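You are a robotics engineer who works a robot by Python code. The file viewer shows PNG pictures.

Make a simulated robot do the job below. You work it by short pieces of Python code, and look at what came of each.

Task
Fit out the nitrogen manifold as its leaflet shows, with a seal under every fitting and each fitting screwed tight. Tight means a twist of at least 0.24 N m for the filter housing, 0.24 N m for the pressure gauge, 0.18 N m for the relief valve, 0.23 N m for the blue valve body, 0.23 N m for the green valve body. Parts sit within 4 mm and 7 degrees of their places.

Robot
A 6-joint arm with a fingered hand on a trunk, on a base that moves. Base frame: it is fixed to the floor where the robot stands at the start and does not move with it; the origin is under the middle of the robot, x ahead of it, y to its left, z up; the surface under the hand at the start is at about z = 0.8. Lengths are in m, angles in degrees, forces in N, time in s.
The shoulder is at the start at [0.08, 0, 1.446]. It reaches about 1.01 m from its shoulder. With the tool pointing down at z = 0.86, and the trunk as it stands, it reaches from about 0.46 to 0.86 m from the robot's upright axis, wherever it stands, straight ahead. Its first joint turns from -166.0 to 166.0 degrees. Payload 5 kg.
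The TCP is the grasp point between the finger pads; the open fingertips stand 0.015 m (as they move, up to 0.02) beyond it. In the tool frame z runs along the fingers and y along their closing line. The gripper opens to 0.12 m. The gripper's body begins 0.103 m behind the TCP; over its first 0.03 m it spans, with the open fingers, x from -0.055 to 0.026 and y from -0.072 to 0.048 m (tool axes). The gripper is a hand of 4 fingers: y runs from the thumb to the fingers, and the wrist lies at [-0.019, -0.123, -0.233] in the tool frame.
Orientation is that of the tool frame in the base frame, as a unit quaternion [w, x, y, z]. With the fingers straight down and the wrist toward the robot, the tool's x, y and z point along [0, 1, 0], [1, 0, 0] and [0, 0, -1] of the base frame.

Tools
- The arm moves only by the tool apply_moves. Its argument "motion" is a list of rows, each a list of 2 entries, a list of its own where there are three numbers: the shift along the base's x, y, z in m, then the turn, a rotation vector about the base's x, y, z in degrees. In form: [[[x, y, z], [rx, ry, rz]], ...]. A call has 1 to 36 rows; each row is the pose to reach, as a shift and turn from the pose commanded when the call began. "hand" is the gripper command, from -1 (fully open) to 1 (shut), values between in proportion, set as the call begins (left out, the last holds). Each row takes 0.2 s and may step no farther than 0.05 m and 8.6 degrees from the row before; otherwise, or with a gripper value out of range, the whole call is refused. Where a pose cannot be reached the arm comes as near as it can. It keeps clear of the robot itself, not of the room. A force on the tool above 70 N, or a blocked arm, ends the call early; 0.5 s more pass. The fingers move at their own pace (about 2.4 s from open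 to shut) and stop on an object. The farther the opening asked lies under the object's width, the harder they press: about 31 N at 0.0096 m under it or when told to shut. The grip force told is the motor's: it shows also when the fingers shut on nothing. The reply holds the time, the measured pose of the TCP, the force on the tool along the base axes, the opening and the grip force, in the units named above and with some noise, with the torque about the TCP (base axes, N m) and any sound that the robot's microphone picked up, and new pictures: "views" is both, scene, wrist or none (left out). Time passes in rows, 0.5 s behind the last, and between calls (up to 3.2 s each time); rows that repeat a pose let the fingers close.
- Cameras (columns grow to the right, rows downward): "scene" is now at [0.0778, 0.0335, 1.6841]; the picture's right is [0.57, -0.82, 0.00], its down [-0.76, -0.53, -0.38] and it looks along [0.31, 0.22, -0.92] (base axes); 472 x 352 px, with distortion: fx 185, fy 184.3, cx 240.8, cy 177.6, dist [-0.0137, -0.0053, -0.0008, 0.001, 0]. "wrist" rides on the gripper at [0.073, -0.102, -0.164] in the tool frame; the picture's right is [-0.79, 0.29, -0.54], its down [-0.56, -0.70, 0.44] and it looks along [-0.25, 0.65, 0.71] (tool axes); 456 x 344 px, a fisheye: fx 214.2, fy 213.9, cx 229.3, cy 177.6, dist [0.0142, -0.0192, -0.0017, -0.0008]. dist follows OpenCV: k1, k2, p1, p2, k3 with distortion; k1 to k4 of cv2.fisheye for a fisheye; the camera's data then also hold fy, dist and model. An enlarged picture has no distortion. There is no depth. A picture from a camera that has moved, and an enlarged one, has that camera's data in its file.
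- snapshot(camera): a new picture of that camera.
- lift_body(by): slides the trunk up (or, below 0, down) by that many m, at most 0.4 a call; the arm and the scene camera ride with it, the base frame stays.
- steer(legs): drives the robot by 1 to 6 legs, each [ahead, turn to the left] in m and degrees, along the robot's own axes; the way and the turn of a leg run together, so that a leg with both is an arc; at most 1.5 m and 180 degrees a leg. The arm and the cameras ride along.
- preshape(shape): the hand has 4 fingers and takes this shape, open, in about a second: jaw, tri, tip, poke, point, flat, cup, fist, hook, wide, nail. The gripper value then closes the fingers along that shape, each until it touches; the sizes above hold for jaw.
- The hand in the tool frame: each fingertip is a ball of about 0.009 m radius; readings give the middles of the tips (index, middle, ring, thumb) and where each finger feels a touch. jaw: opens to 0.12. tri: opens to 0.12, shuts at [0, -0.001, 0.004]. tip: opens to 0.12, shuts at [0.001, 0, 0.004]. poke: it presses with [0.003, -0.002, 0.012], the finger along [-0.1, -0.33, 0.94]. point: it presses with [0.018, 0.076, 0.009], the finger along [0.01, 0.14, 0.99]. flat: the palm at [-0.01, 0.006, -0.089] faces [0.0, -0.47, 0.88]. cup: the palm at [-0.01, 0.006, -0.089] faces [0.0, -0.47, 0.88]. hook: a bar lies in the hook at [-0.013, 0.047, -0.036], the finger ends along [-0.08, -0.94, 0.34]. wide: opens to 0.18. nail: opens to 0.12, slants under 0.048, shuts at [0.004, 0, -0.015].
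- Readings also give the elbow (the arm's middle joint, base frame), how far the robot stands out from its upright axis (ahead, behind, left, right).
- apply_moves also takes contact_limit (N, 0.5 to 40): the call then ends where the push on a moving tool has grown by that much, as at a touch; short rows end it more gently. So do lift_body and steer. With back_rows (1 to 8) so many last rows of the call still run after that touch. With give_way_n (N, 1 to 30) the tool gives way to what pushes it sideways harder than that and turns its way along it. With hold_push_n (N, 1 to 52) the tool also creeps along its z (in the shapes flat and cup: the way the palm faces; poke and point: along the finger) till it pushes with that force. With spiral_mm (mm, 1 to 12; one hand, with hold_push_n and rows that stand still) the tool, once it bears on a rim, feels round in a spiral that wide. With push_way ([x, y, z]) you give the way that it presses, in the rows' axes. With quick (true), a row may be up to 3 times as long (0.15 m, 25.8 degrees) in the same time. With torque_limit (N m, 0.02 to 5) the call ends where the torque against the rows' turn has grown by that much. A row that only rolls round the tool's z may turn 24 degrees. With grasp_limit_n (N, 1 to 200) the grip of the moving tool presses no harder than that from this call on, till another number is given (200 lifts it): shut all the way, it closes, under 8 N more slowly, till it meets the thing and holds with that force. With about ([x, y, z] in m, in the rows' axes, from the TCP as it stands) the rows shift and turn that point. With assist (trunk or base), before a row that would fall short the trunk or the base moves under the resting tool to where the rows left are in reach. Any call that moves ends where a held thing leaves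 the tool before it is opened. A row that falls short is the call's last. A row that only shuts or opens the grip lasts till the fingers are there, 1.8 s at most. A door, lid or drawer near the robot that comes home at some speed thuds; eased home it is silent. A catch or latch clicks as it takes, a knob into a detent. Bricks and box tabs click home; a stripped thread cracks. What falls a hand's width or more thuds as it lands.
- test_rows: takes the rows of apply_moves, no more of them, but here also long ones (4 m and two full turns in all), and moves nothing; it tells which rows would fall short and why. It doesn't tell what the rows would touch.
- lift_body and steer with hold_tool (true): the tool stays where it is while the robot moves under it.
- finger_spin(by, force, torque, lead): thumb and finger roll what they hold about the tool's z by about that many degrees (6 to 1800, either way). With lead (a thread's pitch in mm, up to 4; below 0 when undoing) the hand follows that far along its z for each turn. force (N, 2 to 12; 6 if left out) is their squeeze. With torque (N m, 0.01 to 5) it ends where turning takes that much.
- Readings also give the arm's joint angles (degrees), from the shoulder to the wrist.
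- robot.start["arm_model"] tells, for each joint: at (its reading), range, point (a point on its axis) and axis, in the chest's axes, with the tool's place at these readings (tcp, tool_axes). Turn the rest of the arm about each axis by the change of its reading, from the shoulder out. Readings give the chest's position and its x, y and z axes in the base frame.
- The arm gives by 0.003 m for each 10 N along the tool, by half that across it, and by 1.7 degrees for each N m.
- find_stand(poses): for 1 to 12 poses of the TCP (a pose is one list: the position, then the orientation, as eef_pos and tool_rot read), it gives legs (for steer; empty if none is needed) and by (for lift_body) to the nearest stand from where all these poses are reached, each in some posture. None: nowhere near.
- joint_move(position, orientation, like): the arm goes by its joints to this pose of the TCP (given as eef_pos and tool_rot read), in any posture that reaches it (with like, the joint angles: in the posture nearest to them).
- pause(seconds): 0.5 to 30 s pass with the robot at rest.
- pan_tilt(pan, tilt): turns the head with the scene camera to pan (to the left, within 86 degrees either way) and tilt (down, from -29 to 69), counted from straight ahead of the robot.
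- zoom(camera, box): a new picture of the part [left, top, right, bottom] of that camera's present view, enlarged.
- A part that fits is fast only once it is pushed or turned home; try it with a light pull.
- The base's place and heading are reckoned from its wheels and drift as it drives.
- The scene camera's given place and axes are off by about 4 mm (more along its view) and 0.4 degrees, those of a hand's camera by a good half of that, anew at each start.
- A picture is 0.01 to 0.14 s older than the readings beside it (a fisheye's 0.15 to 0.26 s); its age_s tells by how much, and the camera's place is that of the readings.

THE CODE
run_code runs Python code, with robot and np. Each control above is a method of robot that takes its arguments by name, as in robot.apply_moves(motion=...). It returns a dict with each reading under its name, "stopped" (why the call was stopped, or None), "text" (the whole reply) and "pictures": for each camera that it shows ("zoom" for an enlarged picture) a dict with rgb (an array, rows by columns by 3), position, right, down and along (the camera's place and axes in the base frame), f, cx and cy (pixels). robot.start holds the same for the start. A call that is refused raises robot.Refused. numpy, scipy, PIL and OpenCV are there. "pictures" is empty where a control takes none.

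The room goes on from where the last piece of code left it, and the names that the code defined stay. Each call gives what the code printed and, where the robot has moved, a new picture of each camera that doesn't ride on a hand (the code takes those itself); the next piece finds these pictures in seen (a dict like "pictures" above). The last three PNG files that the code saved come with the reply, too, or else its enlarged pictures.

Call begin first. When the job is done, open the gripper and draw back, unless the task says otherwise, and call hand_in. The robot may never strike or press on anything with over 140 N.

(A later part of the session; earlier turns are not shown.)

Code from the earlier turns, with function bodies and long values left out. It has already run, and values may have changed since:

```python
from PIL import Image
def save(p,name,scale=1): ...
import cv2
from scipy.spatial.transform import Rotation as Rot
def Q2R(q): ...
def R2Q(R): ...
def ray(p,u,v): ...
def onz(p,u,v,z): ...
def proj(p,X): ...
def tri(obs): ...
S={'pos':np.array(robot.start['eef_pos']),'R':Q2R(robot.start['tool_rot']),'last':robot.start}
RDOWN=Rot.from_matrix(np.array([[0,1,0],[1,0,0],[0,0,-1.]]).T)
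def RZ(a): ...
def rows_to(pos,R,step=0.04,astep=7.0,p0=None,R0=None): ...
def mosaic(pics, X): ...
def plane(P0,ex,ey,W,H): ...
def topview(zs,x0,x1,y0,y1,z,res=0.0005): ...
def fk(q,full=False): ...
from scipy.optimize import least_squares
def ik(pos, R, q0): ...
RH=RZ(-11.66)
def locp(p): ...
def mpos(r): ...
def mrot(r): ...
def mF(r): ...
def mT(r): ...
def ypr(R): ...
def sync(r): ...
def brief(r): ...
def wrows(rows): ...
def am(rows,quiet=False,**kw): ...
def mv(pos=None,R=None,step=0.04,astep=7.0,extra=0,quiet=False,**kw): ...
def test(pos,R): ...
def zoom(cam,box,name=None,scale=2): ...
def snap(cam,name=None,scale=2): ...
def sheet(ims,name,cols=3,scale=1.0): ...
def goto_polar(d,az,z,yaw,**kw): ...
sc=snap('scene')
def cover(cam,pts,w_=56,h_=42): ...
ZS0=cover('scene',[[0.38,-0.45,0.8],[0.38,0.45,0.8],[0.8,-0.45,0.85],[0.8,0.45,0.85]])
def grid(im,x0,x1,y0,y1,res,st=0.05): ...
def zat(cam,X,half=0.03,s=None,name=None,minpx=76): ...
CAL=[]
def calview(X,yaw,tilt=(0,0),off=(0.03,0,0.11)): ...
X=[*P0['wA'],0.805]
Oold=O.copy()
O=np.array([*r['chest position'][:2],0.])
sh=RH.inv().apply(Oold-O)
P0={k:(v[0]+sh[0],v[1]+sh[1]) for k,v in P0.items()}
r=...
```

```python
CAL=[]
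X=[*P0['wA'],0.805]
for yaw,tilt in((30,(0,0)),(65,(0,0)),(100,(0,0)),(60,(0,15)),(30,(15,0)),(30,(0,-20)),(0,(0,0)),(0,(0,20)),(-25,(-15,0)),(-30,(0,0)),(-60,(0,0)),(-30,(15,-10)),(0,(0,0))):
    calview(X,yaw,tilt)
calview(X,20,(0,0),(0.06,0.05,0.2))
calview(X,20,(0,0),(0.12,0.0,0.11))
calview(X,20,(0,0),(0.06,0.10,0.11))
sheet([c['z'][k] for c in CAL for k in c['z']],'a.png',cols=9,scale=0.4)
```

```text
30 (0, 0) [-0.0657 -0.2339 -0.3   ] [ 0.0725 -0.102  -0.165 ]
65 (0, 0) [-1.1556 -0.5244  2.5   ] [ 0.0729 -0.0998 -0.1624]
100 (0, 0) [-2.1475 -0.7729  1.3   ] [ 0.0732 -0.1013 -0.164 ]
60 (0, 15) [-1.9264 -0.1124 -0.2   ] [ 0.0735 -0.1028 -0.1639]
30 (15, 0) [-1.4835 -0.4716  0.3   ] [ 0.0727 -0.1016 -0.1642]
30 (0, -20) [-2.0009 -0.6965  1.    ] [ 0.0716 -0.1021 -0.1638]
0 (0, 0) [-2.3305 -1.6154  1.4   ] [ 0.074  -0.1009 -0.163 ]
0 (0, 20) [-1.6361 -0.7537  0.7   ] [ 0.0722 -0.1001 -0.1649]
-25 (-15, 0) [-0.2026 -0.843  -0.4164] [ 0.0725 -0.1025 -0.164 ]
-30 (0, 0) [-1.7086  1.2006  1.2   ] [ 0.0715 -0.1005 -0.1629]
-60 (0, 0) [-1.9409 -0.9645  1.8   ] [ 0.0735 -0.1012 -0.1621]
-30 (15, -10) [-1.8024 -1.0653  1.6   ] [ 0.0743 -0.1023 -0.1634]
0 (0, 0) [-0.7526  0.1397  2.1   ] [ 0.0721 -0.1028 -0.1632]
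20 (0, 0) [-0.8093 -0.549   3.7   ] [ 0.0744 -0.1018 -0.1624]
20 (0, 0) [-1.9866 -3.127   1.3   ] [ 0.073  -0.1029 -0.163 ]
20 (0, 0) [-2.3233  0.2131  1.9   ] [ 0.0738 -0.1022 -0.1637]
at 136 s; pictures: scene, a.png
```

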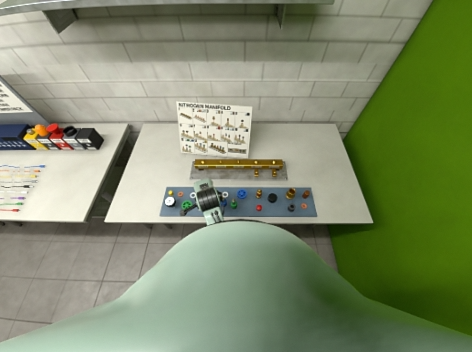

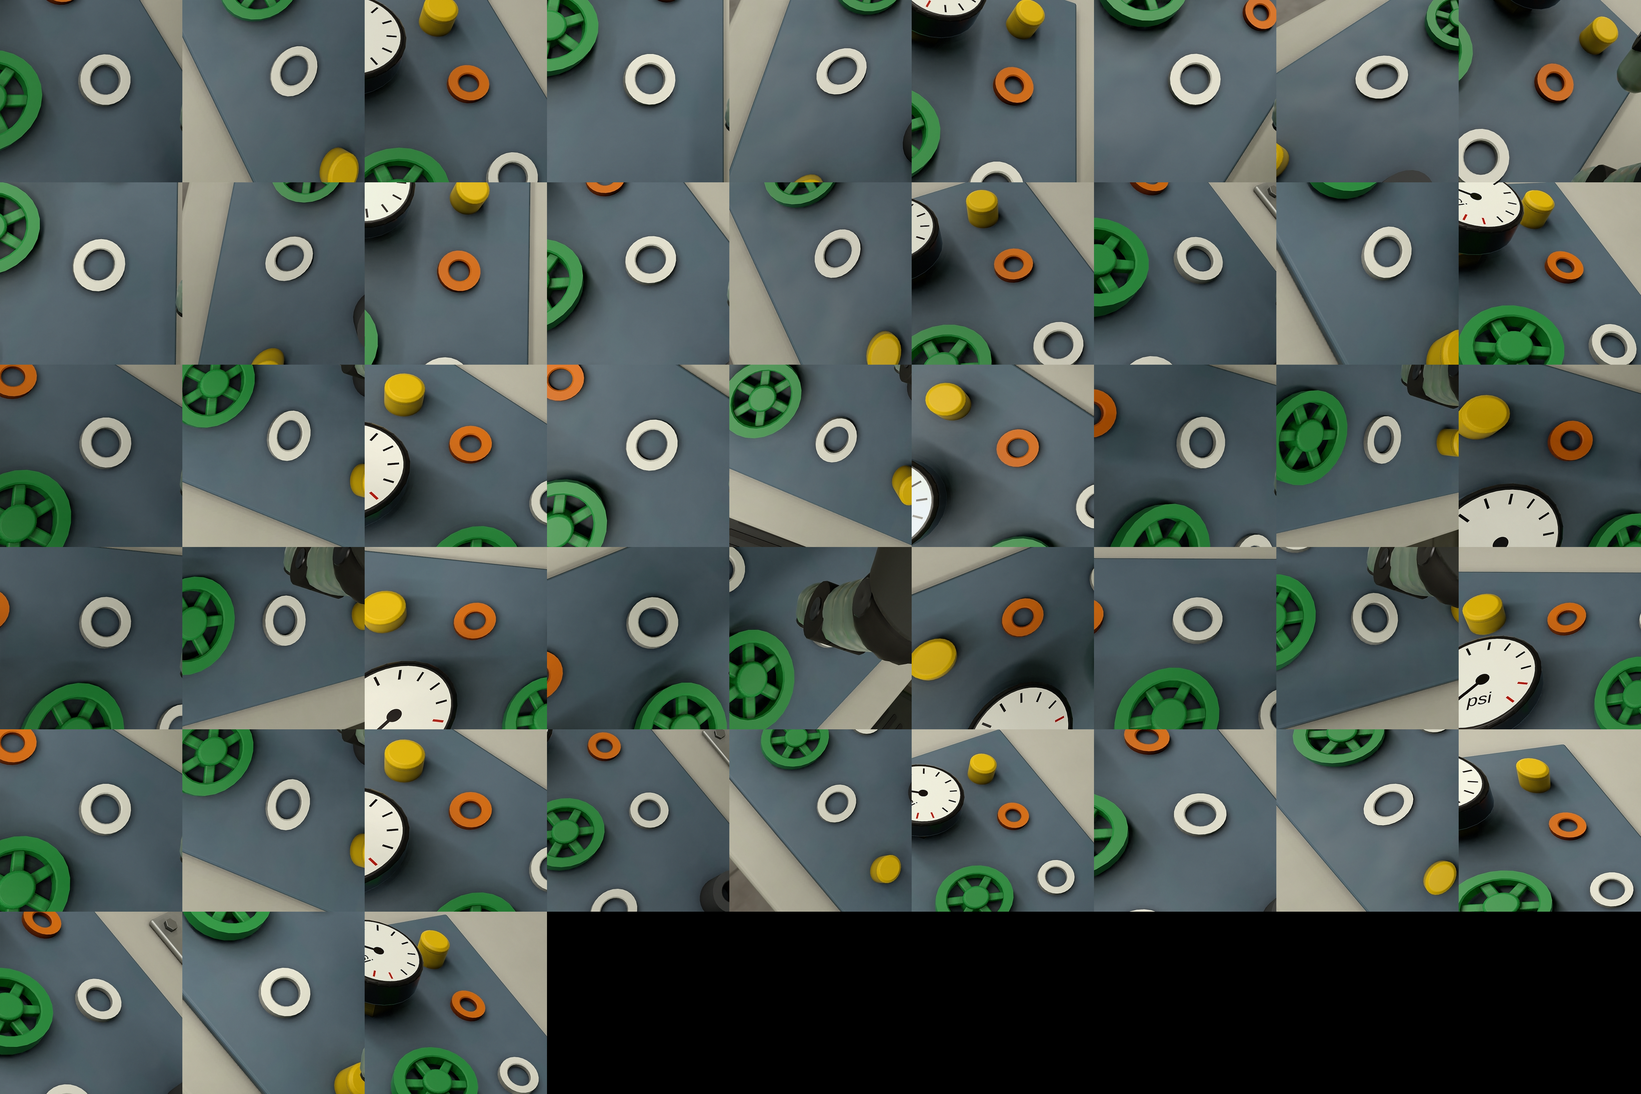

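```python
def fitcirc(P):
    A=np.c_[2*P,np.ones(len(P))]; s=np.linalg.lstsq(A,(P**2).sum(1),rcond=None)[0]; r=np.sqrt(s[2]+s[0]**2+s[1]**2)
    return s[:2],r,np.std(np.linalg.norm(P-s[:2],axis=1)-r)
def onzs(p,uv,z):
    d=np.outer((uv[:,0]-p['cx'])/p['f'],p['right'])+np.outer((uv[:,1]-p['cy'])/p.get('fy',p['f']),p['down'])+p['along']
    return p['position']+d*((z-p['position'][2])/d[:,2])[:,None]
def ringtop(p,X,rr,z=0.806):
    # top face of a bright ring near X
    im=cv2.GaussianBlur(np.array(p['rgb'])[...,0].astype(np.float32),(0,0),0.8)
    m=(im>0.5*(np.percentile(im,30)+im[150:300,170:350].max())).astype(np.uint8)
    n,lab,st,ce=cv2.connectedComponentsWithStats(m); uv=proj(p,X)[0]
    c=[i for i in range(1,n) if st[i,4]>1200]
    if not c: return None
    i=min(c,key=lambda i:np.linalg.norm(ce[i]-uv))
    if np.linalg.norm(ce[i]-uv)>70: return None
    top=np.percentile(im[lab==i],60)
    m=((im>0.87*top)&(lab==i)).astype(np.uint8)
    cs,_=cv2.findContours(m,cv2.RETR_EXTERNAL,cv2.CHAIN_APPROX_NONE); c=max(cs,key=len)[:,0].astype(float)
    ce,r_,sd=fitcirc(onzs(p,c,z)[:,:2])
    return ce,r_,sd,proj(p,[*ce,z])[0]
OBS=[]
for i,c in enumerate(CAL):
    line=''
    for k,p in c['z'].items():
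        o=ringtop(p,[*P0[k],0.805],0)
        if o is None: line+=' none';continue
        line+=f' {k} {o[0]} r={o[1]*1000:.1f} sd={o[2]*1000:.2f}'
        if o[2]<0.0003: OBS.append((i,k,p,o[3]))
    print(line)
def corr(p,x):
    # x: 6 mount error in camera axes
    Rc=np.stack([p['right'],p['down'],p['along']],1); q=dict(p)
    q['position']=p['position']+Rc@x[:3]; Rn=Rc@Rot.from_rotvec(x[3:6]).as_matrix()
    q['right'],q['down'],q['along']=Rn.T; return q
keys=['wA','wC','oA']
def res(x):
    out=[]
    for i,k,p,uv in OBS:
        X=x[6+3*keys.index(k):9+3*keys.index(k)]; q=corr(p,x); o,d=ray(q,*uv)
        out+=list(np.cross(X-o,d)*1000)
    return np.r_[out,x[:3]/0.0025*0.3,x[3:6]/0.0045*0.3]
x0=np.r_[np.zeros(6),np.concatenate([[*P0[k],0.805] for k in keys])]
s=least_squares(res,x0,x_scale=0.001); print(s.x[:3]*1000,np.degrees(s.x[3:6]),s.x[6:].reshape(-1,3)); e=s.fun[:-6].reshape(-1,3); print(np.linalg.norm(e,axis=1).round(2))
print(np.sqrt(np.diag(np.linalg.inv(s.jac.T@s.jac)))*e.std()*1000)
```

```text
wA [0.5468 0.2561] r=16.1 sd=0.08 wC [0.4749 0.2079] r=16.1 sd=0.08 oA [0.5533 0.3272] r=12.9 sd=0.08
 wA [0.5449 0.2582] r=16.0 sd=0.08 wC [0.4732 0.2103] r=16.0 sd=0.09 oA [0.5514 0.3288] r=12.9 sd=0.09
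 wA [0.5411 0.2575] r=16.1 sd=0.08 wC [0.4691 0.2094] r=16.1 sd=0.09 oA [0.5477 0.3285] r=12.9 sd=0.09
 wA [0.5416 0.2557] r=16.0 sd=0.07 wC [0.4701 0.2078] r=16.0 sd=0.09 oA [0.548  0.3263] r=12.9 sd=0.07
 wA [0.5457 0.2575] r=16.0 sd=0.08 wC [0.4741 0.2095] r=16.0 sd=0.08 oA [0.5522 0.3282] r=12.9 sd=0.11
 wA [0.5481 0.2568] r=16.0 sd=0.10 wC [0.4762 0.2087] r=16.1 sd=0.08 oA [0.5545 0.3278] r=12.8 sd=0.11
 wA [0.5472 0.2549] r=16.0 sd=0.08 wC [0.4756 0.2068] r=16.0 sd=0.08 oA [0.5537 0.3257] r=12.9 sd=0.08
 wA [0.5447 0.2538] r=16.1 sd=0.08 wC [0.4729 0.2057] r=16.0 sd=0.09 oA [0.5514 0.3248] r=12.9 sd=0.08
 wA [0.5466 0.2508] r=16.1 sd=0.09 wC [0.4747 0.2024] r=16.0 sd=0.11 oA [0.5533 0.3219] r=13.0 sd=0.08
 wA [0.5476 0.2517] r=16.0 sd=0.08 wC [0.4759 0.2035] r=16.0 sd=0.09 oA [0.5541 0.3226] r=12.9 sd=0.09
 wA [0.5454 0.2507] r=16.0 sd=0.08 none oA [0.5522 0.3215] r=12.9 sd=0.09
 wA [0.5495 0.2541] r=16.1 sd=0.09 wC [0.4774 0.2057] r=16.1 sd=0.08 oA [0.556  0.3253] r=12.9 sd=0.10
 wA [0.5464 0.2542] r=16.1 sd=0.08 wC [0.4745 0.206 ] r=16.1 sd=0.09 oA [0.5531 0.3252] r=12.9 sd=0.08
 wA [0.5462 0.2578] r=15.8 sd=0.10 wC [0.475  0.2102] r=15.9 sd=0.10 oA [0.5527 0.3283] r=12.7 sd=0.11
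 wA [0.5442 0.2571] r=16.0 sd=0.09 wC [0.4724 0.2091] r=16.0 sd=0.09 oA [0.5508 0.3278] r=12.8 sd=0.13
 wA [0.5477 0.2579] r=15.9 sd=0.10 wC [0.4763 0.2099] r=16.1 sd=0.08 oA [0.554  0.3287] r=12.8 sd=0.12
[-0.3129 -0.3864 -0.7472] [-0.6444  0.4136  0.3344] [[0.5429 0.2534 0.8122]
 [0.4721 0.2073 0.8131]
 [0.5504 0.3227 0.8117]]
[0.79 0.55 0.75 1.25 1.41 1.12 0.41 0.36 0.67 1.44 1.3  1.65 0.54 0.68
 0.5  1.02 0.99 0.97 0.59 0.7  0.45 0.79 1.03 0.39 0.3  0.15 0.37 0.73
 0.76 0.84 0.58 0.32 1.3  1.13 1.41 0.6  0.87 0.39 0.39 0.7  0.31 0.51
 0.51 0.53 0.36 0.26 0.51]
[0.729  0.8132 0.7061 2.4479 2.28   2.1595 0.1767 0.1578 0.493  0.25
 0.2256 0.5217 0.2335 0.2363 0.5231]
at 136 s; pictures: none, as the robot has not moved
```

```python
def camR(p): return np.stack([p['right'],p['down'],p['along']],1)
Ms=[];Ts=[]
for c in CAL:
    Rt=mrot(c['r']); Ms.append(Rt.inv().as_matrix()@camR(c['s'])); Ts.append(Rt.inv().apply(c['s']['position']-mpos(c['r'])))
MR=Rot.from_matrix(np.array(Ms)).mean(); MT=np.mean(Ts,0); print(MR.as_matrix().T,MT)
print((Rot.from_matrix(np.array(Ms))*MR.inv()).as_rotvec(degrees=True).round(2))
def viaeef(p,r,wp=1.0,wr=1.0):
    q=dict(p); Rt=mrot(r); Rc=Rot.from_matrix(camR(p))
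    Re=Rt*MR; Rn=Rot.from_rotvec((Re*Rc.inv()).as_rotvec()*wr)*Rc
    pe=mpos(r)+(Rn*MR.inv()).apply(MT)
    q['position']=p['position']*(1-wp)+pe*wp; q['right'],q['down'],q['along']=Rn.as_matrix().T; return q
OBS0=OBS
for wp,wr in((0,0),(1,1),(1,0),(0.5,0.5),(0.5,0),(0,1)):
    OBS=[(i,k,viaeef(p,CAL[i]['r'],wp,wr),uv) for i,k,p,uv in OBS0]
    s=least_squares(res,x0,x_scale=0.001); e=s.fun[:-6].reshape(-1,3); print(wp,wr,s.x[:3]*1000,np.degrees(s.x[3:6]),s.x[6:9],np.sqrt((e**2).sum(1).mean()))
OBS=OBS0
for c in CAL:
    r=c['r']; A=np.array(r['chest axes']).T
    p_,R_=fk(r['joint angles']); pw=np.array(r['chest position'])+A@p_
    print((pw-np.array(r['eef_pos']))*1000, r['chest position'],r['joint angles'])
```

```text
[[-0.7888  0.2891 -0.5424]
 [-0.5607 -0.6999  0.4424]
 [-0.2517  0.6531  0.7143]] [ 0.073  -0.1017 -0.1635]
[[-0.01 -0.1  -0.01]
 [ 0.18 -0.    0.01]
 [-0.04 -0.08  0.05]
 [ 0.03  0.08 -0.01]
 [ 0.05 -0.1  -0.02]
 [ 0.11  0.1  -0.08]
 [-0.11  0.16 -0.05]
 [ 0.09  0.1   0.12]
 [-0.1   0.11 -0.11]
 [-0.2  -0.   -0.02]
 [ 0.07 -0.03  0.15]
 [-0.1   0.09  0.1 ]
 [-0.04 -0.09  0.07]
 [-0.08 -0.02 -0.03]
 [ 0.11 -0.08 -0.05]
 [ 0.06 -0.13 -0.12]]
0 0 [-0.327  -0.3415 -0.771 ] [-0.6366  0.4178  0.3415] [0.5429 0.2534 0.8122] 0.8121760796484735
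1 1 [1.6513 2.2114 0.0986] [ 0.0371 -0.1427 -0.0399] [0.5427 0.2537 0.8129] 0.8192251065648521
1 0 [ 2.1429  1.6029 -0.4734] [-0.0791 -0.1591  0.0067] [0.5428 0.2536 0.8128] 0.7413854853574864
0.5 0.5 [ 0.5517  1.0404 -0.3612] [-0.2783  0.1524  0.1513] [0.5428 0.2536 0.8126] 0.5439138388497365
0.5 0 [ 0.9121  0.6147 -0.6269] [-0.3613  0.1285  0.1732] [0.5429 0.2535 0.8125] 0.5261526502212822
0 1 [-1.2694  0.7445 -0.2929] [-0.4201  0.4979  0.3011] [0.5427 0.2536 0.8124] 0.8694741230066103
[ 0.1604 -1.2066  0.814 ] [-0.1593, 0.4051, 1.4455] [-21.6, 6.4, 0.0, 107.6, 5.1, -77.2, -8.0]
[ 0.6662 -0.7081 -1.103 ] [-0.1591, 0.405, 1.4455] [-15.2, 14.6, 0.0, 96.8, 27.3, -85.7, -45.7]
[ 1.3565 -1.4199 -0.2546] [-0.1593, 0.4049, 1.4455] [-15.0, 25.9, 0.0, 79.5, 37.3, -99.2, -77.1]
[ 0.5926 -2.0922  0.3159] [-0.1591, 0.405, 1.4455] [-22.6, 23.6, 0.0, 87.1, 13.2, -92.7, -35.1]
[ 0.2249 -0.9341  0.5314] [-0.159, 0.405, 1.4455] [-10.1, 8.6, 0.0, 102.6, 24.0, -79.3, -12.8]
[ 0.5458 -0.6153  0.2492] [-0.1596, 0.4055, 1.4461] [-18.5, -10.5, 0.0, 116.2, 12.6, -50.0, -14.5]
[ 0.3765  1.3596 -0.3945] [-0.1603, 0.4058, 1.4454] [-31.4, 4.6, 0.0, 109.9, -18.6, -82.0, 28.3]
[ 0.1096 -0.5842 -1.0532] [-0.1603, 0.406, 1.4454] [-23.9, 20.7, 0.0, 92.3, -7.0, -97.3, 21.8]
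[-0.9905 -0.0192  0.7284] [-0.1602, 0.4051, 1.4462] [-43.1, 19.4, 0.0, 89.6, -40.8, -102.8, 51.1]
[ 0.7948 -1.0154  0.5632] [-0.1591, 0.4064, 1.4466] [-39.6, 9.3, 0.0, 104.0, -34.7, -97.3, 60.0]
[ 1.2027  0.3839 -0.2991] [-0.1593, 0.4062, 1.4466] [-43.3, 17.4, 0.0, 92.5, -40.0, -113.5, 87.5]
[0.6715 0.6201 0.0842] [-0.1591, 0.4064, 1.4466] [-43.5, -5.5, 0.0, 114.7, -40.7, -81.4, 74.6]
[-2.0693 -0.7487  0.193 ] [-0.1613, 0.4061, 1.4464] [-31.1, 4.7, 0.0, 109.9, -18.2, -82.1, 27.9]
[-1.3743  0.0812 -0.662 ] [-0.1608, 0.4063, 1.4461] [-20.5, 4.4, 0.0, 127.4, -0.6, -94.7, 0.1]
[-0.3226 -0.457  -1.2276] [-0.1603, 0.4059, 1.445] [-11.6, 5.3, 0.0, 109.0, 4.8, -77.5, -8.0]
[-0.2379  0.7845 -0.251 ] [-0.1595, 0.407, 1.4458] [-20.8, -9.0, 0.0, 124.6, -0.8, -78.5, 0.5]
at 136 s; pictures: none, as the robot has not moved
```

```python
OBS=[(i,k,viaeef(p,CAL[i]['r'],0.5,0.2),uv) for i,k,p,uv in OBS0]
def res(x):
    out=[]
    for i,k,p,uv in OBS:
        X=x[6+3*keys.index(k):9+3*keys.index(k)]; q=corr(p,x); o,d=ray(q,*uv)
        out+=list(np.cross(X-o,d)*1000)
    return np.r_[out,x[:3]/0.002*0.6,x[3:6]/0.0035*0.6]
s=least_squares(res,x0,x_scale=0.001); XC=s.x[:6].copy(); print(XC[:3]*1000,np.degrees(XC[3:]),s.x[6:])
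_zoom,_snap=zoom,snap
def fixw(p):
    r=S['last']; q=viaeef(p,r,0.5,0.2)
    Rt=Rot.from_matrix(camR(q))*MR.inv(); tp=q['position']-Rt.apply(MT)
    q=corr(q,XC); q['tp']=tp; q['tR']=Rt; q['raw']=p; q['r']=r; return q
def zoom(cam,box,name=None,scale=2):
    p=_zoom(cam,box,name,scale); return fixw(p) if cam=='wrist' else p
def snap(cam,name=None,scale=2):
    p=_snap(cam,name,scale); return fixw(p) if cam=='wrist' else p
def settle(t=0.5):
    r=robot.pause(seconds=t); S['last']=r; return r
def side(pics,xy,z0=0.79,z1=0.90,hw=0.04,res=0.00025,lab=''):
    p=pics[0]; d=np.array([*xy,0])-p['position']; d[2]=0; d/=np.linalg.norm(d); rt=np.cross(d,[0,0,1])
    W=int(2*hw/res);H=int((z1-z0)/res)
    im=mosaic(pics,plane(np.array([*xy,z1])-rt*hw,rt*2*hw,np.array([0,0,z0-z1]),W,H)).copy()
    im=np.clip(255*(im/255.)**0.75,0,255).astype(np.uint8)
    for z in np.arange(np.ceil(z0*100)/100,z1,0.01):
        v=int((z1-z)/res); cv2.line(im,(0,v),(W,v),(0,255,255),1) if 0 else None
        for u in np.arange(-hw,hw+1e-6,0.005): cv2.circle(im,(int((u+hw)/res),v),1,(255,0,255) if abs(u)<1e-6 else (0,255,255),-1)
        cv2.putText(im,f'{z:.2f}',(0,v-2),0,0.4,(255,255,255),1)
    cv2.putText(im,lab,(W-70,14),0,0.5,(255,255,255),1)
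    return im
for k,i in zip(keys,range(3)): print(k,s.x[6+3*i:9+3*i],P0[k])
P0={k:(v[0]+0.0,v[1]-0.001) for k,v in P0.items()}
mv([0.55,0.2,0.95],20,quiet=True)
SV={}
def survey(pos,yaw,names,zc=0.835,half=0.055,pts=None):
    pts=P0 if pts is None else pts
    mv(pos,yaw,extra=2,quiet=True); settle(); s=snap('wrist')
    for k in names: SV.setdefault(k,[]).append(zat('wrist',[*pts[k][:2],zc],half,s))
survey([0.52,0.14,0.92],40,['gau','yA','gw'])
survey([0.50,-0.08,0.92],40,['sA','bv','gv','yB','bw'])
sheet([side([SV[k][-1]],P0[k],lab=k) for k in SV],'a.png',cols=4,scale=1.3)
```

```text
[ 0.7581  1.2436 -0.4129] [-0.226   0.1132  0.1139] [0.5428 0.2535 0.8125 0.4726 0.207  0.813  0.5497 0.3228 0.8122]
wA [0.5428 0.2535 0.8125] (np.float64(0.542801270974597), np.float64(0.2556700289229486))
wC [0.4726 0.207  0.813 ] (np.float64(0.4728012709745969), np.float64(0.20867002892294859))
oA [0.5497 0.3228 0.8122] (np.float64(0.548801270974597), np.float64(0.3246700289229486))
at 141 s; pictures: scene, a.png
```

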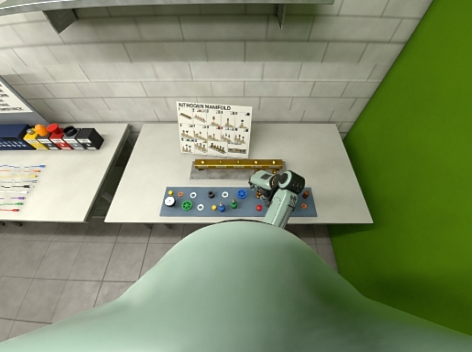

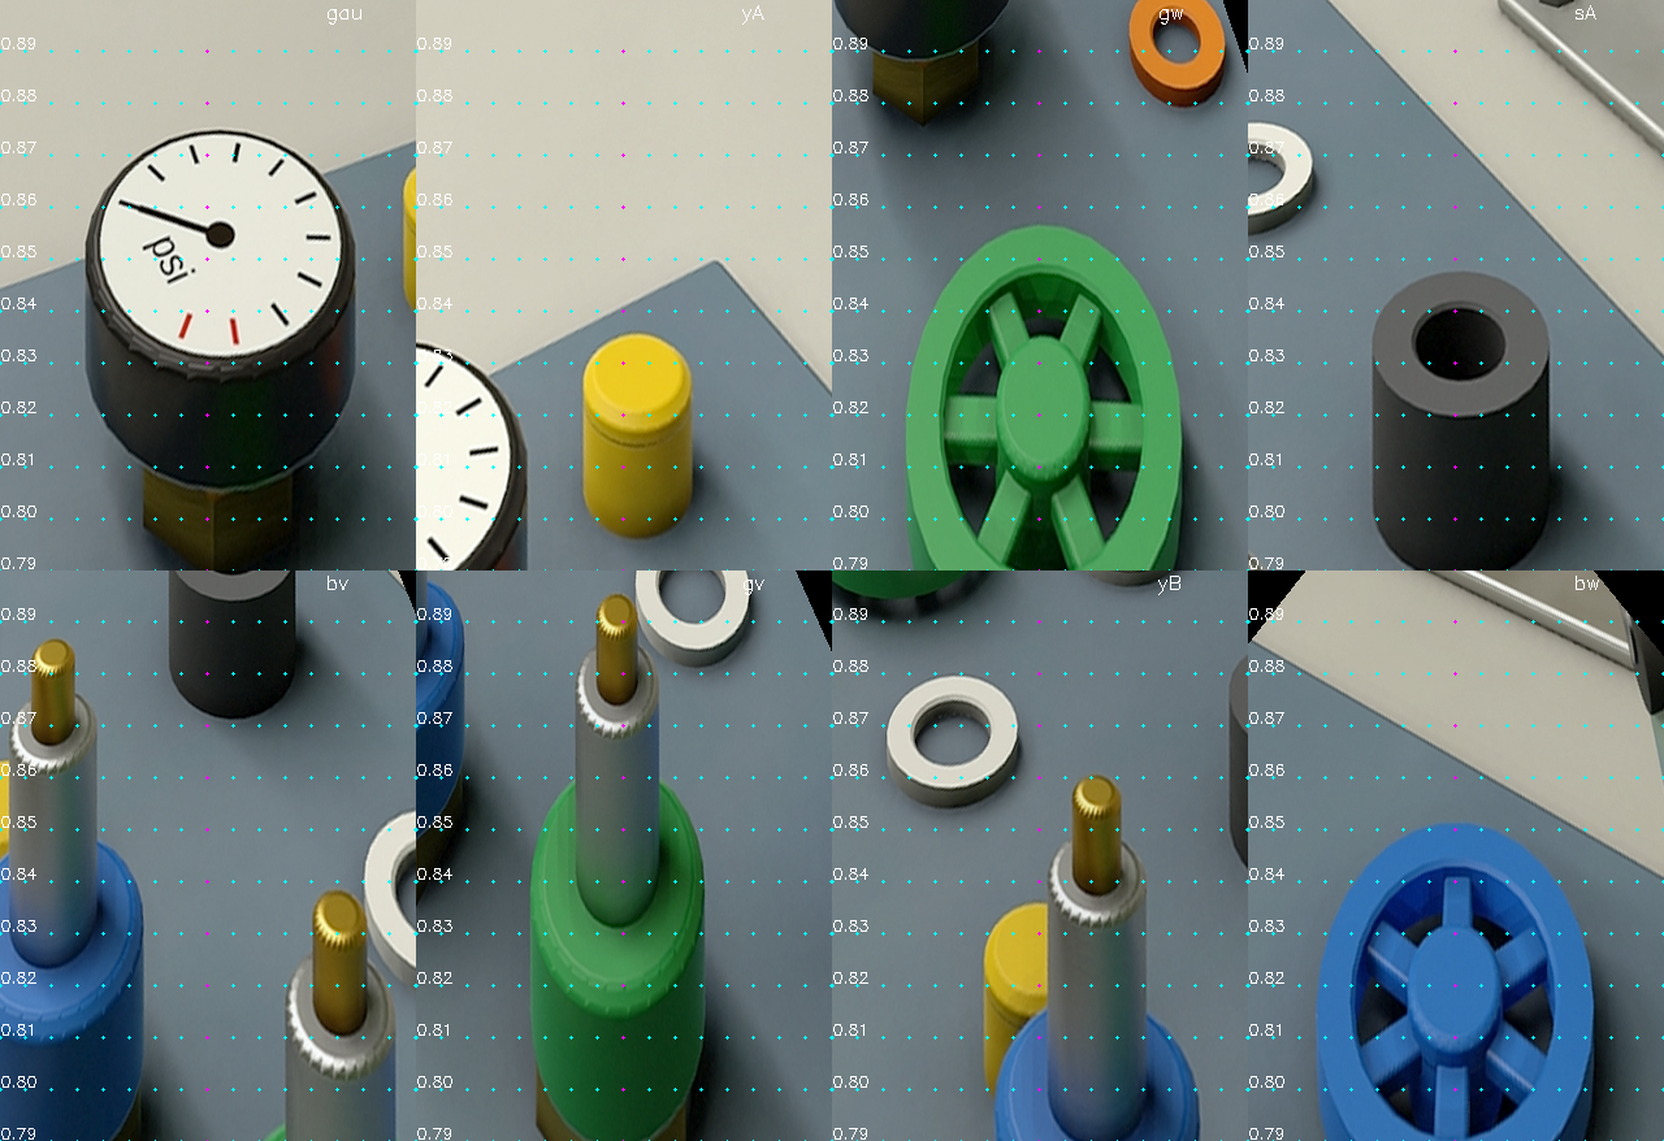

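```python
mv(S['pos']+[0,-0.1,0.06],20)
ZS1=cover('scene',[[0.42,-0.05,0.8],[0.42,0.45,0.8],[0.62,-0.05,0.85],[0.62,0.45,0.85]])
a=grid(topview(ZS0,0.42-0.0358,0.62-0.0358,-0.05-0.0017,0.45-0.0017,0.806,0.0004),0.42,0.62,-0.05,0.45,0.0004)
b=grid(topview(ZS1,0.42,0.62,-0.05,0.45,0.806,0.0004),0.42,0.62,-0.05,0.45,0.0004)
sheet([a,b],'a.png',cols=1)
```

```text
t=141.7 p=[ 0.501  -0.1834  0.9792] ypr=[19.8 -0.1 -0.1] F=[ 0.7 -0.8 -0.3] T=[ 0.04 -0.03  0.02] op=0.0419 ff=0.1 stop=None {"joints allow a turn about the tool's z of": [110.0, -30.0]}
at 142 s; pictures: scene, a.png
```

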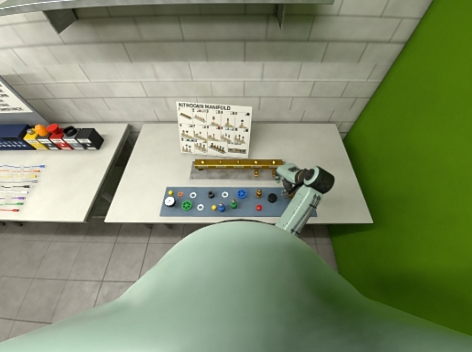

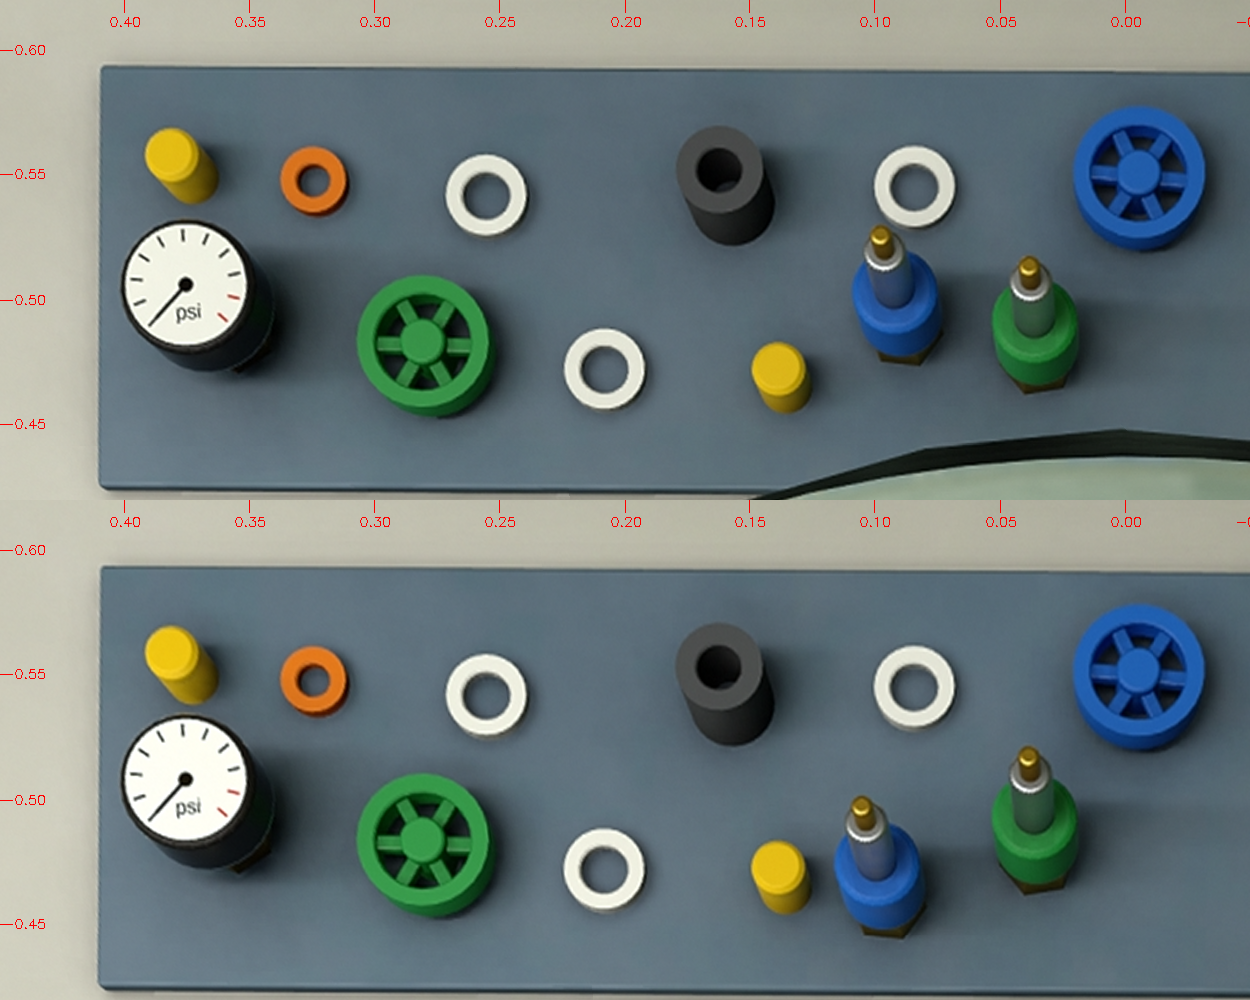

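```python
ims=[]
for c in CAL:
    s=c['s']; im=np.array(s['rgb']).astype(np.uint8).copy()
    for xy,col in(((0.487,0.088),(255,0,0)),((0.459,0.095),(255,255,0))):
        uv=proj(s,[[*xy,0.81],[*xy,0.895]]).astype(int); cv2.line(im,tuple(map(int,uv[0])),tuple(map(int,uv[1])),col,1)
    cv2.putText(im,str(mpos(c['r']).round(3)),(5,20),0,0.5,(255,255,255),1)
    ims.append(im)
sheet(ims,'a.png',cols=4)
```

```text
at 142 s; pictures: a.png
```

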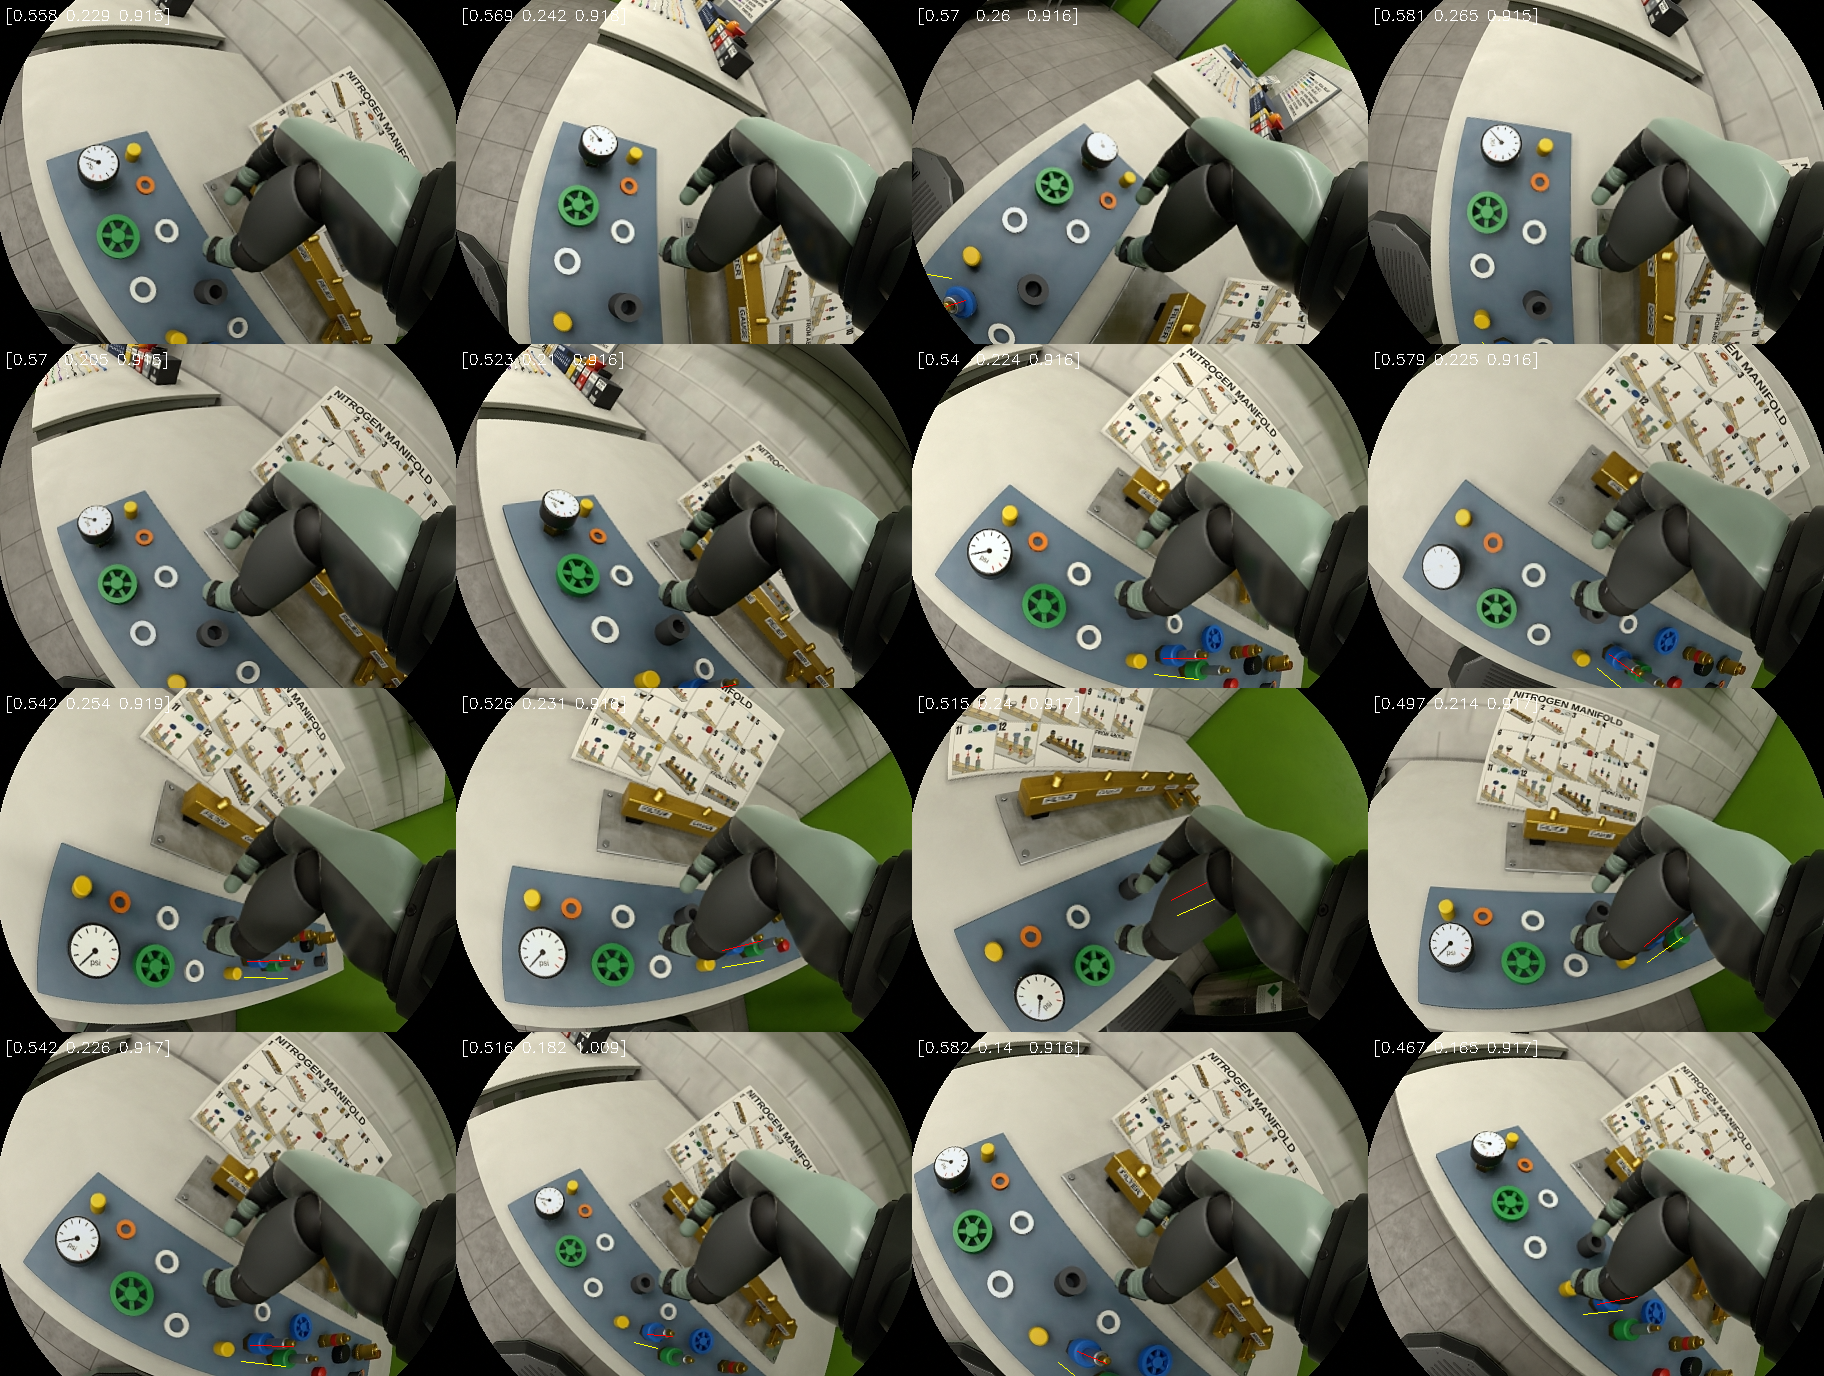

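```python
P0['bv']=(0.459,0.095)
survey([0.50,-0.20,0.96],45,['bv','gv','bw','rel','red','wB'])
survey([0.52,-0.40,0.96],30,['cap','hou','sB','rel','red','ele','oB'])
survey([0.48,-0.44,0.96],-10,['ele','oB','hou','sB','cap'])
survey([0.50,-0.22,0.96],-50,['ele','oB','hou','sB','cap','rel','red'])
ks=['hou','cap','ele','sB','rel','red']
sheet([side([SV[k][i]],P0[k],lab=k+str(i)) for k in ks for i in (0,-1)],'a.png',cols=6,scale=1.0)
```

```text
at 151 s; pictures: scene, a.png
```

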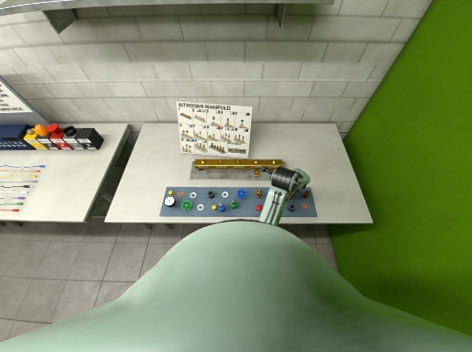

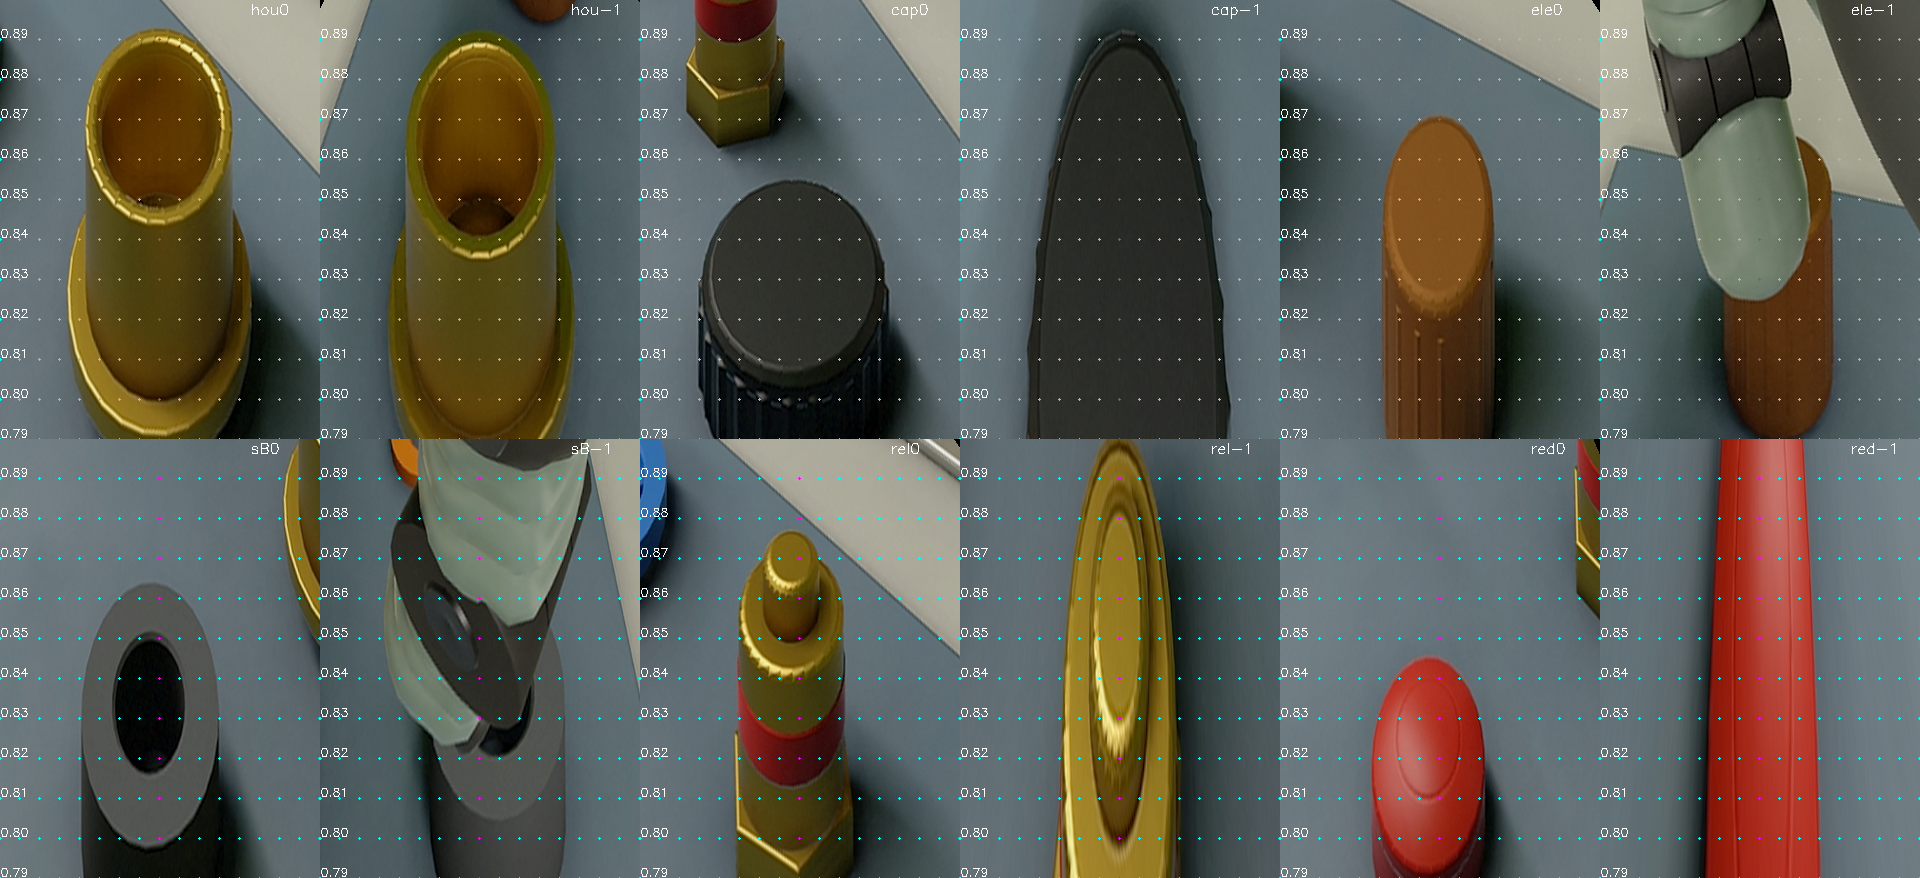

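```python
from scipy.ndimage import map_coordinates, gaussian_filter
def pproj(p,X):
    Y=X-p['position']; z=Y@p['along']
    return np.stack([p['f']*(Y@p['right'])/z+p['cx'],p.get('fy',p['f'])*(Y@p['down'])/z+p['cy']],-1)
def samples(p,prims,v):
    # prims: ('c',r,z,a0,a1) arc, angles from the far point; ('s',r,z0,z1[,side]) silhouettes. z relative to v['z']
    g=lambda a: v[a] if isinstance(a,str) else a
    C=np.array([v['x'],v['y'],v['z']]); ax=np.array([v.get('tx',0),v.get('ty',0),1.]); ax/=np.linalg.norm(ax)
    d=C-p['position']; d-=ax*(d@ax); D=np.linalg.norm(d); d/=D; l=np.cross(ax,d); P=[];T=[]
    for pr in prims:
        r=g(pr[1])
        if pr[0]=='c':
            a=np.radians(np.linspace(pr[3],pr[4],max(6,int(abs(pr[4]-pr[3])/7))))
            P.append(C+ax*g(pr[2])+r*(np.outer(np.cos(a),d)+np.outer(np.sin(a),l))); T.append(np.outer(-np.sin(a),d)+np.outer(np.cos(a),l))
        else:
            sn=min(r/D,0.95); z=np.linspace(g(pr[2]),g(pr[3]),14)
            for sg in(pr[4] if len(pr)>4 else (1,-1)):
                P.append(C+np.outer(z,ax)+r*(-sn*d+sg*np.sqrt(1-sn*sn)*l)); T.append(np.tile(ax,(len(z),1)))
    return np.vstack(P),np.vstack(T)
def efit(pics,prims,v,free,Ls=(0.004,0.003,0.002,0.0012,0.0008,0.0006),prior=None,pp=None):
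    v=dict(v); v0=dict(v); pp=pp or [prims]*len(pics)
    ims=[gaussian_filter(np.sqrt(np.array(p['rgb']).astype(np.float32)),(0.8,0.8,0)) for p in pics]
    for L in Ls:
        obs=[]
        for p,im,prs in zip(pics,ims,pp):
            P,T=samples(p,prs,v); uv=pproj(p,P); t=pproj(p,P+T*1e-4)-uv; t/=np.linalg.norm(t,axis=1)[:,None]; n=np.c_[t[:,1],-t[:,0]]
            sc=p['f']/np.mean((P-p['position'])@p['along']); Lp=max(L*sc,2.5); s=np.arange(-Lp-1,Lp+1.01,0.5)
            pr=0
            for dt in(-1.5,0,1.5):
                q=uv[:,None]+s[None,:,None]*n[:,None]+dt*t[:,None]
                pr=pr+np.stack([map_coordinates(im[...,c],[q[...,1],q[...,0]],order=1,mode='nearest') for c in range(3)],-1)/3
            gm=np.linalg.norm(np.gradient(pr,axis=1),axis=2); gw=gm*np.exp(-0.5*(s/Lp)**2*1.5); j=np.clip(gw.argmax(1),1,len(s)-2); i=np.arange(len(j))
            a,b,c=gm[i,j-1],gm[i,j],gm[i,j+1]; off=s[j]+0.5*np.clip(0.5*(a-c)/np.minimum(a-2*b+c,-1e-6),-1,1)
            H,W=im.shape[:2]; wt=np.clip(b/0.25,0,1)*((uv[:,0]>3)&(uv[:,0]<W-4)&(uv[:,1]>3)&(uv[:,1]<H-4))
            obs.append((uv+n*off[:,None],n,wt,sc))
        def f(x):
            u=dict(v); u.update(zip(free,x)); out=[]
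            for p,(e,n,wt,sc),prs in zip(pics,obs,pp): out.append(((pproj(p,samples(p,prs,u)[0])-e)*n).sum(1)*wt/sc*1000)
            out.append([(u[k]-v0[k])/(prior or {}).get(k,0.05)*0.3 for k in free]); return np.concatenate(out)
        s_=least_squares(f,[v[k] for k in free],x_scale=0.001,loss='cauchy',f_scale=max(L*250,0.2)); v.update(zip(free,map(float,s_.x)))
    v['err']=float(np.median(np.abs(s_.fun)))
    return v
def overlay(p,prims,v,half=None,size=400,gam=0.75):
    P,_=samples(p,prims,v); uv=pproj(p,P); c=(uv.min(0)+uv.max(0))/2; h=(uv.max(0)-uv.min(0)).max()*0.5+25 if half is None else half
    k=size/(2*h); M=np.array([[k,0,size/2-k*c[0]],[0,k,size/2-k*c[1]]])
    im=cv2.warpAffine(np.array(p['rgb']).astype(np.uint8),M,(size,size),flags=cv2.INTER_CUBIC); im=(255*(im/255.)**gam).astype(np.uint8)
    for u in uv@M[:,:2].T+M[:,2]: cv2.circle(im,(int(u[0]*8),int(u[1]*8)),9,(255,0,255),-1,cv2.LINE_AA,3)
    return im
def fmt(v): return ' '.join(f'{k}={x:.4f}' if k in'xyz' else f'{k}={x*1000:.1f}' if k not in('err','tx','ty') else f'{k}={x:.3f}' for k,x in v.items())
ZM=0.8065
MOD=dict(
 hou=([('c','r',0,-100,100),('s','r',-0.035,-0.003),('c','ri',0,-180,180)],dict(z=0.868,r=0.018,ri=0.015)),
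 cap=([('c','r',0,-90,90),('s','r',-0.018,-0.002)],dict(z=0.832,r=0.0225)),
 ele=([('c','r',0,-90,90),('s','r',-0.035,-0.003),('c','r','h',100,260)],dict(z=0.85,r=0.0135,h=-0.045)),
 sB=([('c','r',0,-180,180),('s','r',-0.028,-0.002),('c','ri',0,-180,180),('c','r','h',100,260)],dict(z=0.838,r=0.017,ri=0.009,h=-0.032)),
 rel=([('c','r',0,-90,90),('s','r',-0.008,-0.002),('s','r2',-0.04,-0.016)],dict(z=0.869,r=0.0065,r2=0.013)),
 red=([('c','r',0,-90,90),('s','r',-0.015,-0.002),('c','r','h',100,260)],dict(z=0.824,r=0.014,h=-0.018)))
PV={};ims=[]
for k,idx in dict(hou=(0,1,2),cap=(0,1,2),ele=(0,1),sB=(0,1),rel=(0,1,2),red=(0,1,2)).items():
    pr,v=MOD[k]; v=dict(x=P0[k][0]+0.001,y=P0[k][1]+0.001,**v); pics=[SV[k][i] for i in idx]
    v=efit(pics,pr,v,list(v)); PV[k]=v; print(k,fmt(v)); ims+=[overlay(p,pr,v,size=300) for p in pics]
sheet(ims,'a.png',cols=6)
```

```text
hou x=0.5330 y=-0.2615 z=0.8673 r=18.2 ri=17.0 err=0.283
cap x=0.5192 y=-0.1678 z=0.8300 r=23.7 err=0.207
ele x=0.5324 y=-0.3431 z=0.8537 r=13.6 h=-44.2 err=0.073
sB x=0.4629 y=-0.2587 z=0.8376 r=16.9 ri=8.6 h=-29.8 err=0.095
rel x=0.5396 y=-0.0956 z=0.8718 r=5.5 r2=12.4 err=0.221
red x=0.4658 y=-0.0935 z=0.8226 r=14.0 h=-17.0 err=0.312
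at 151 s; pictures: a.png
```

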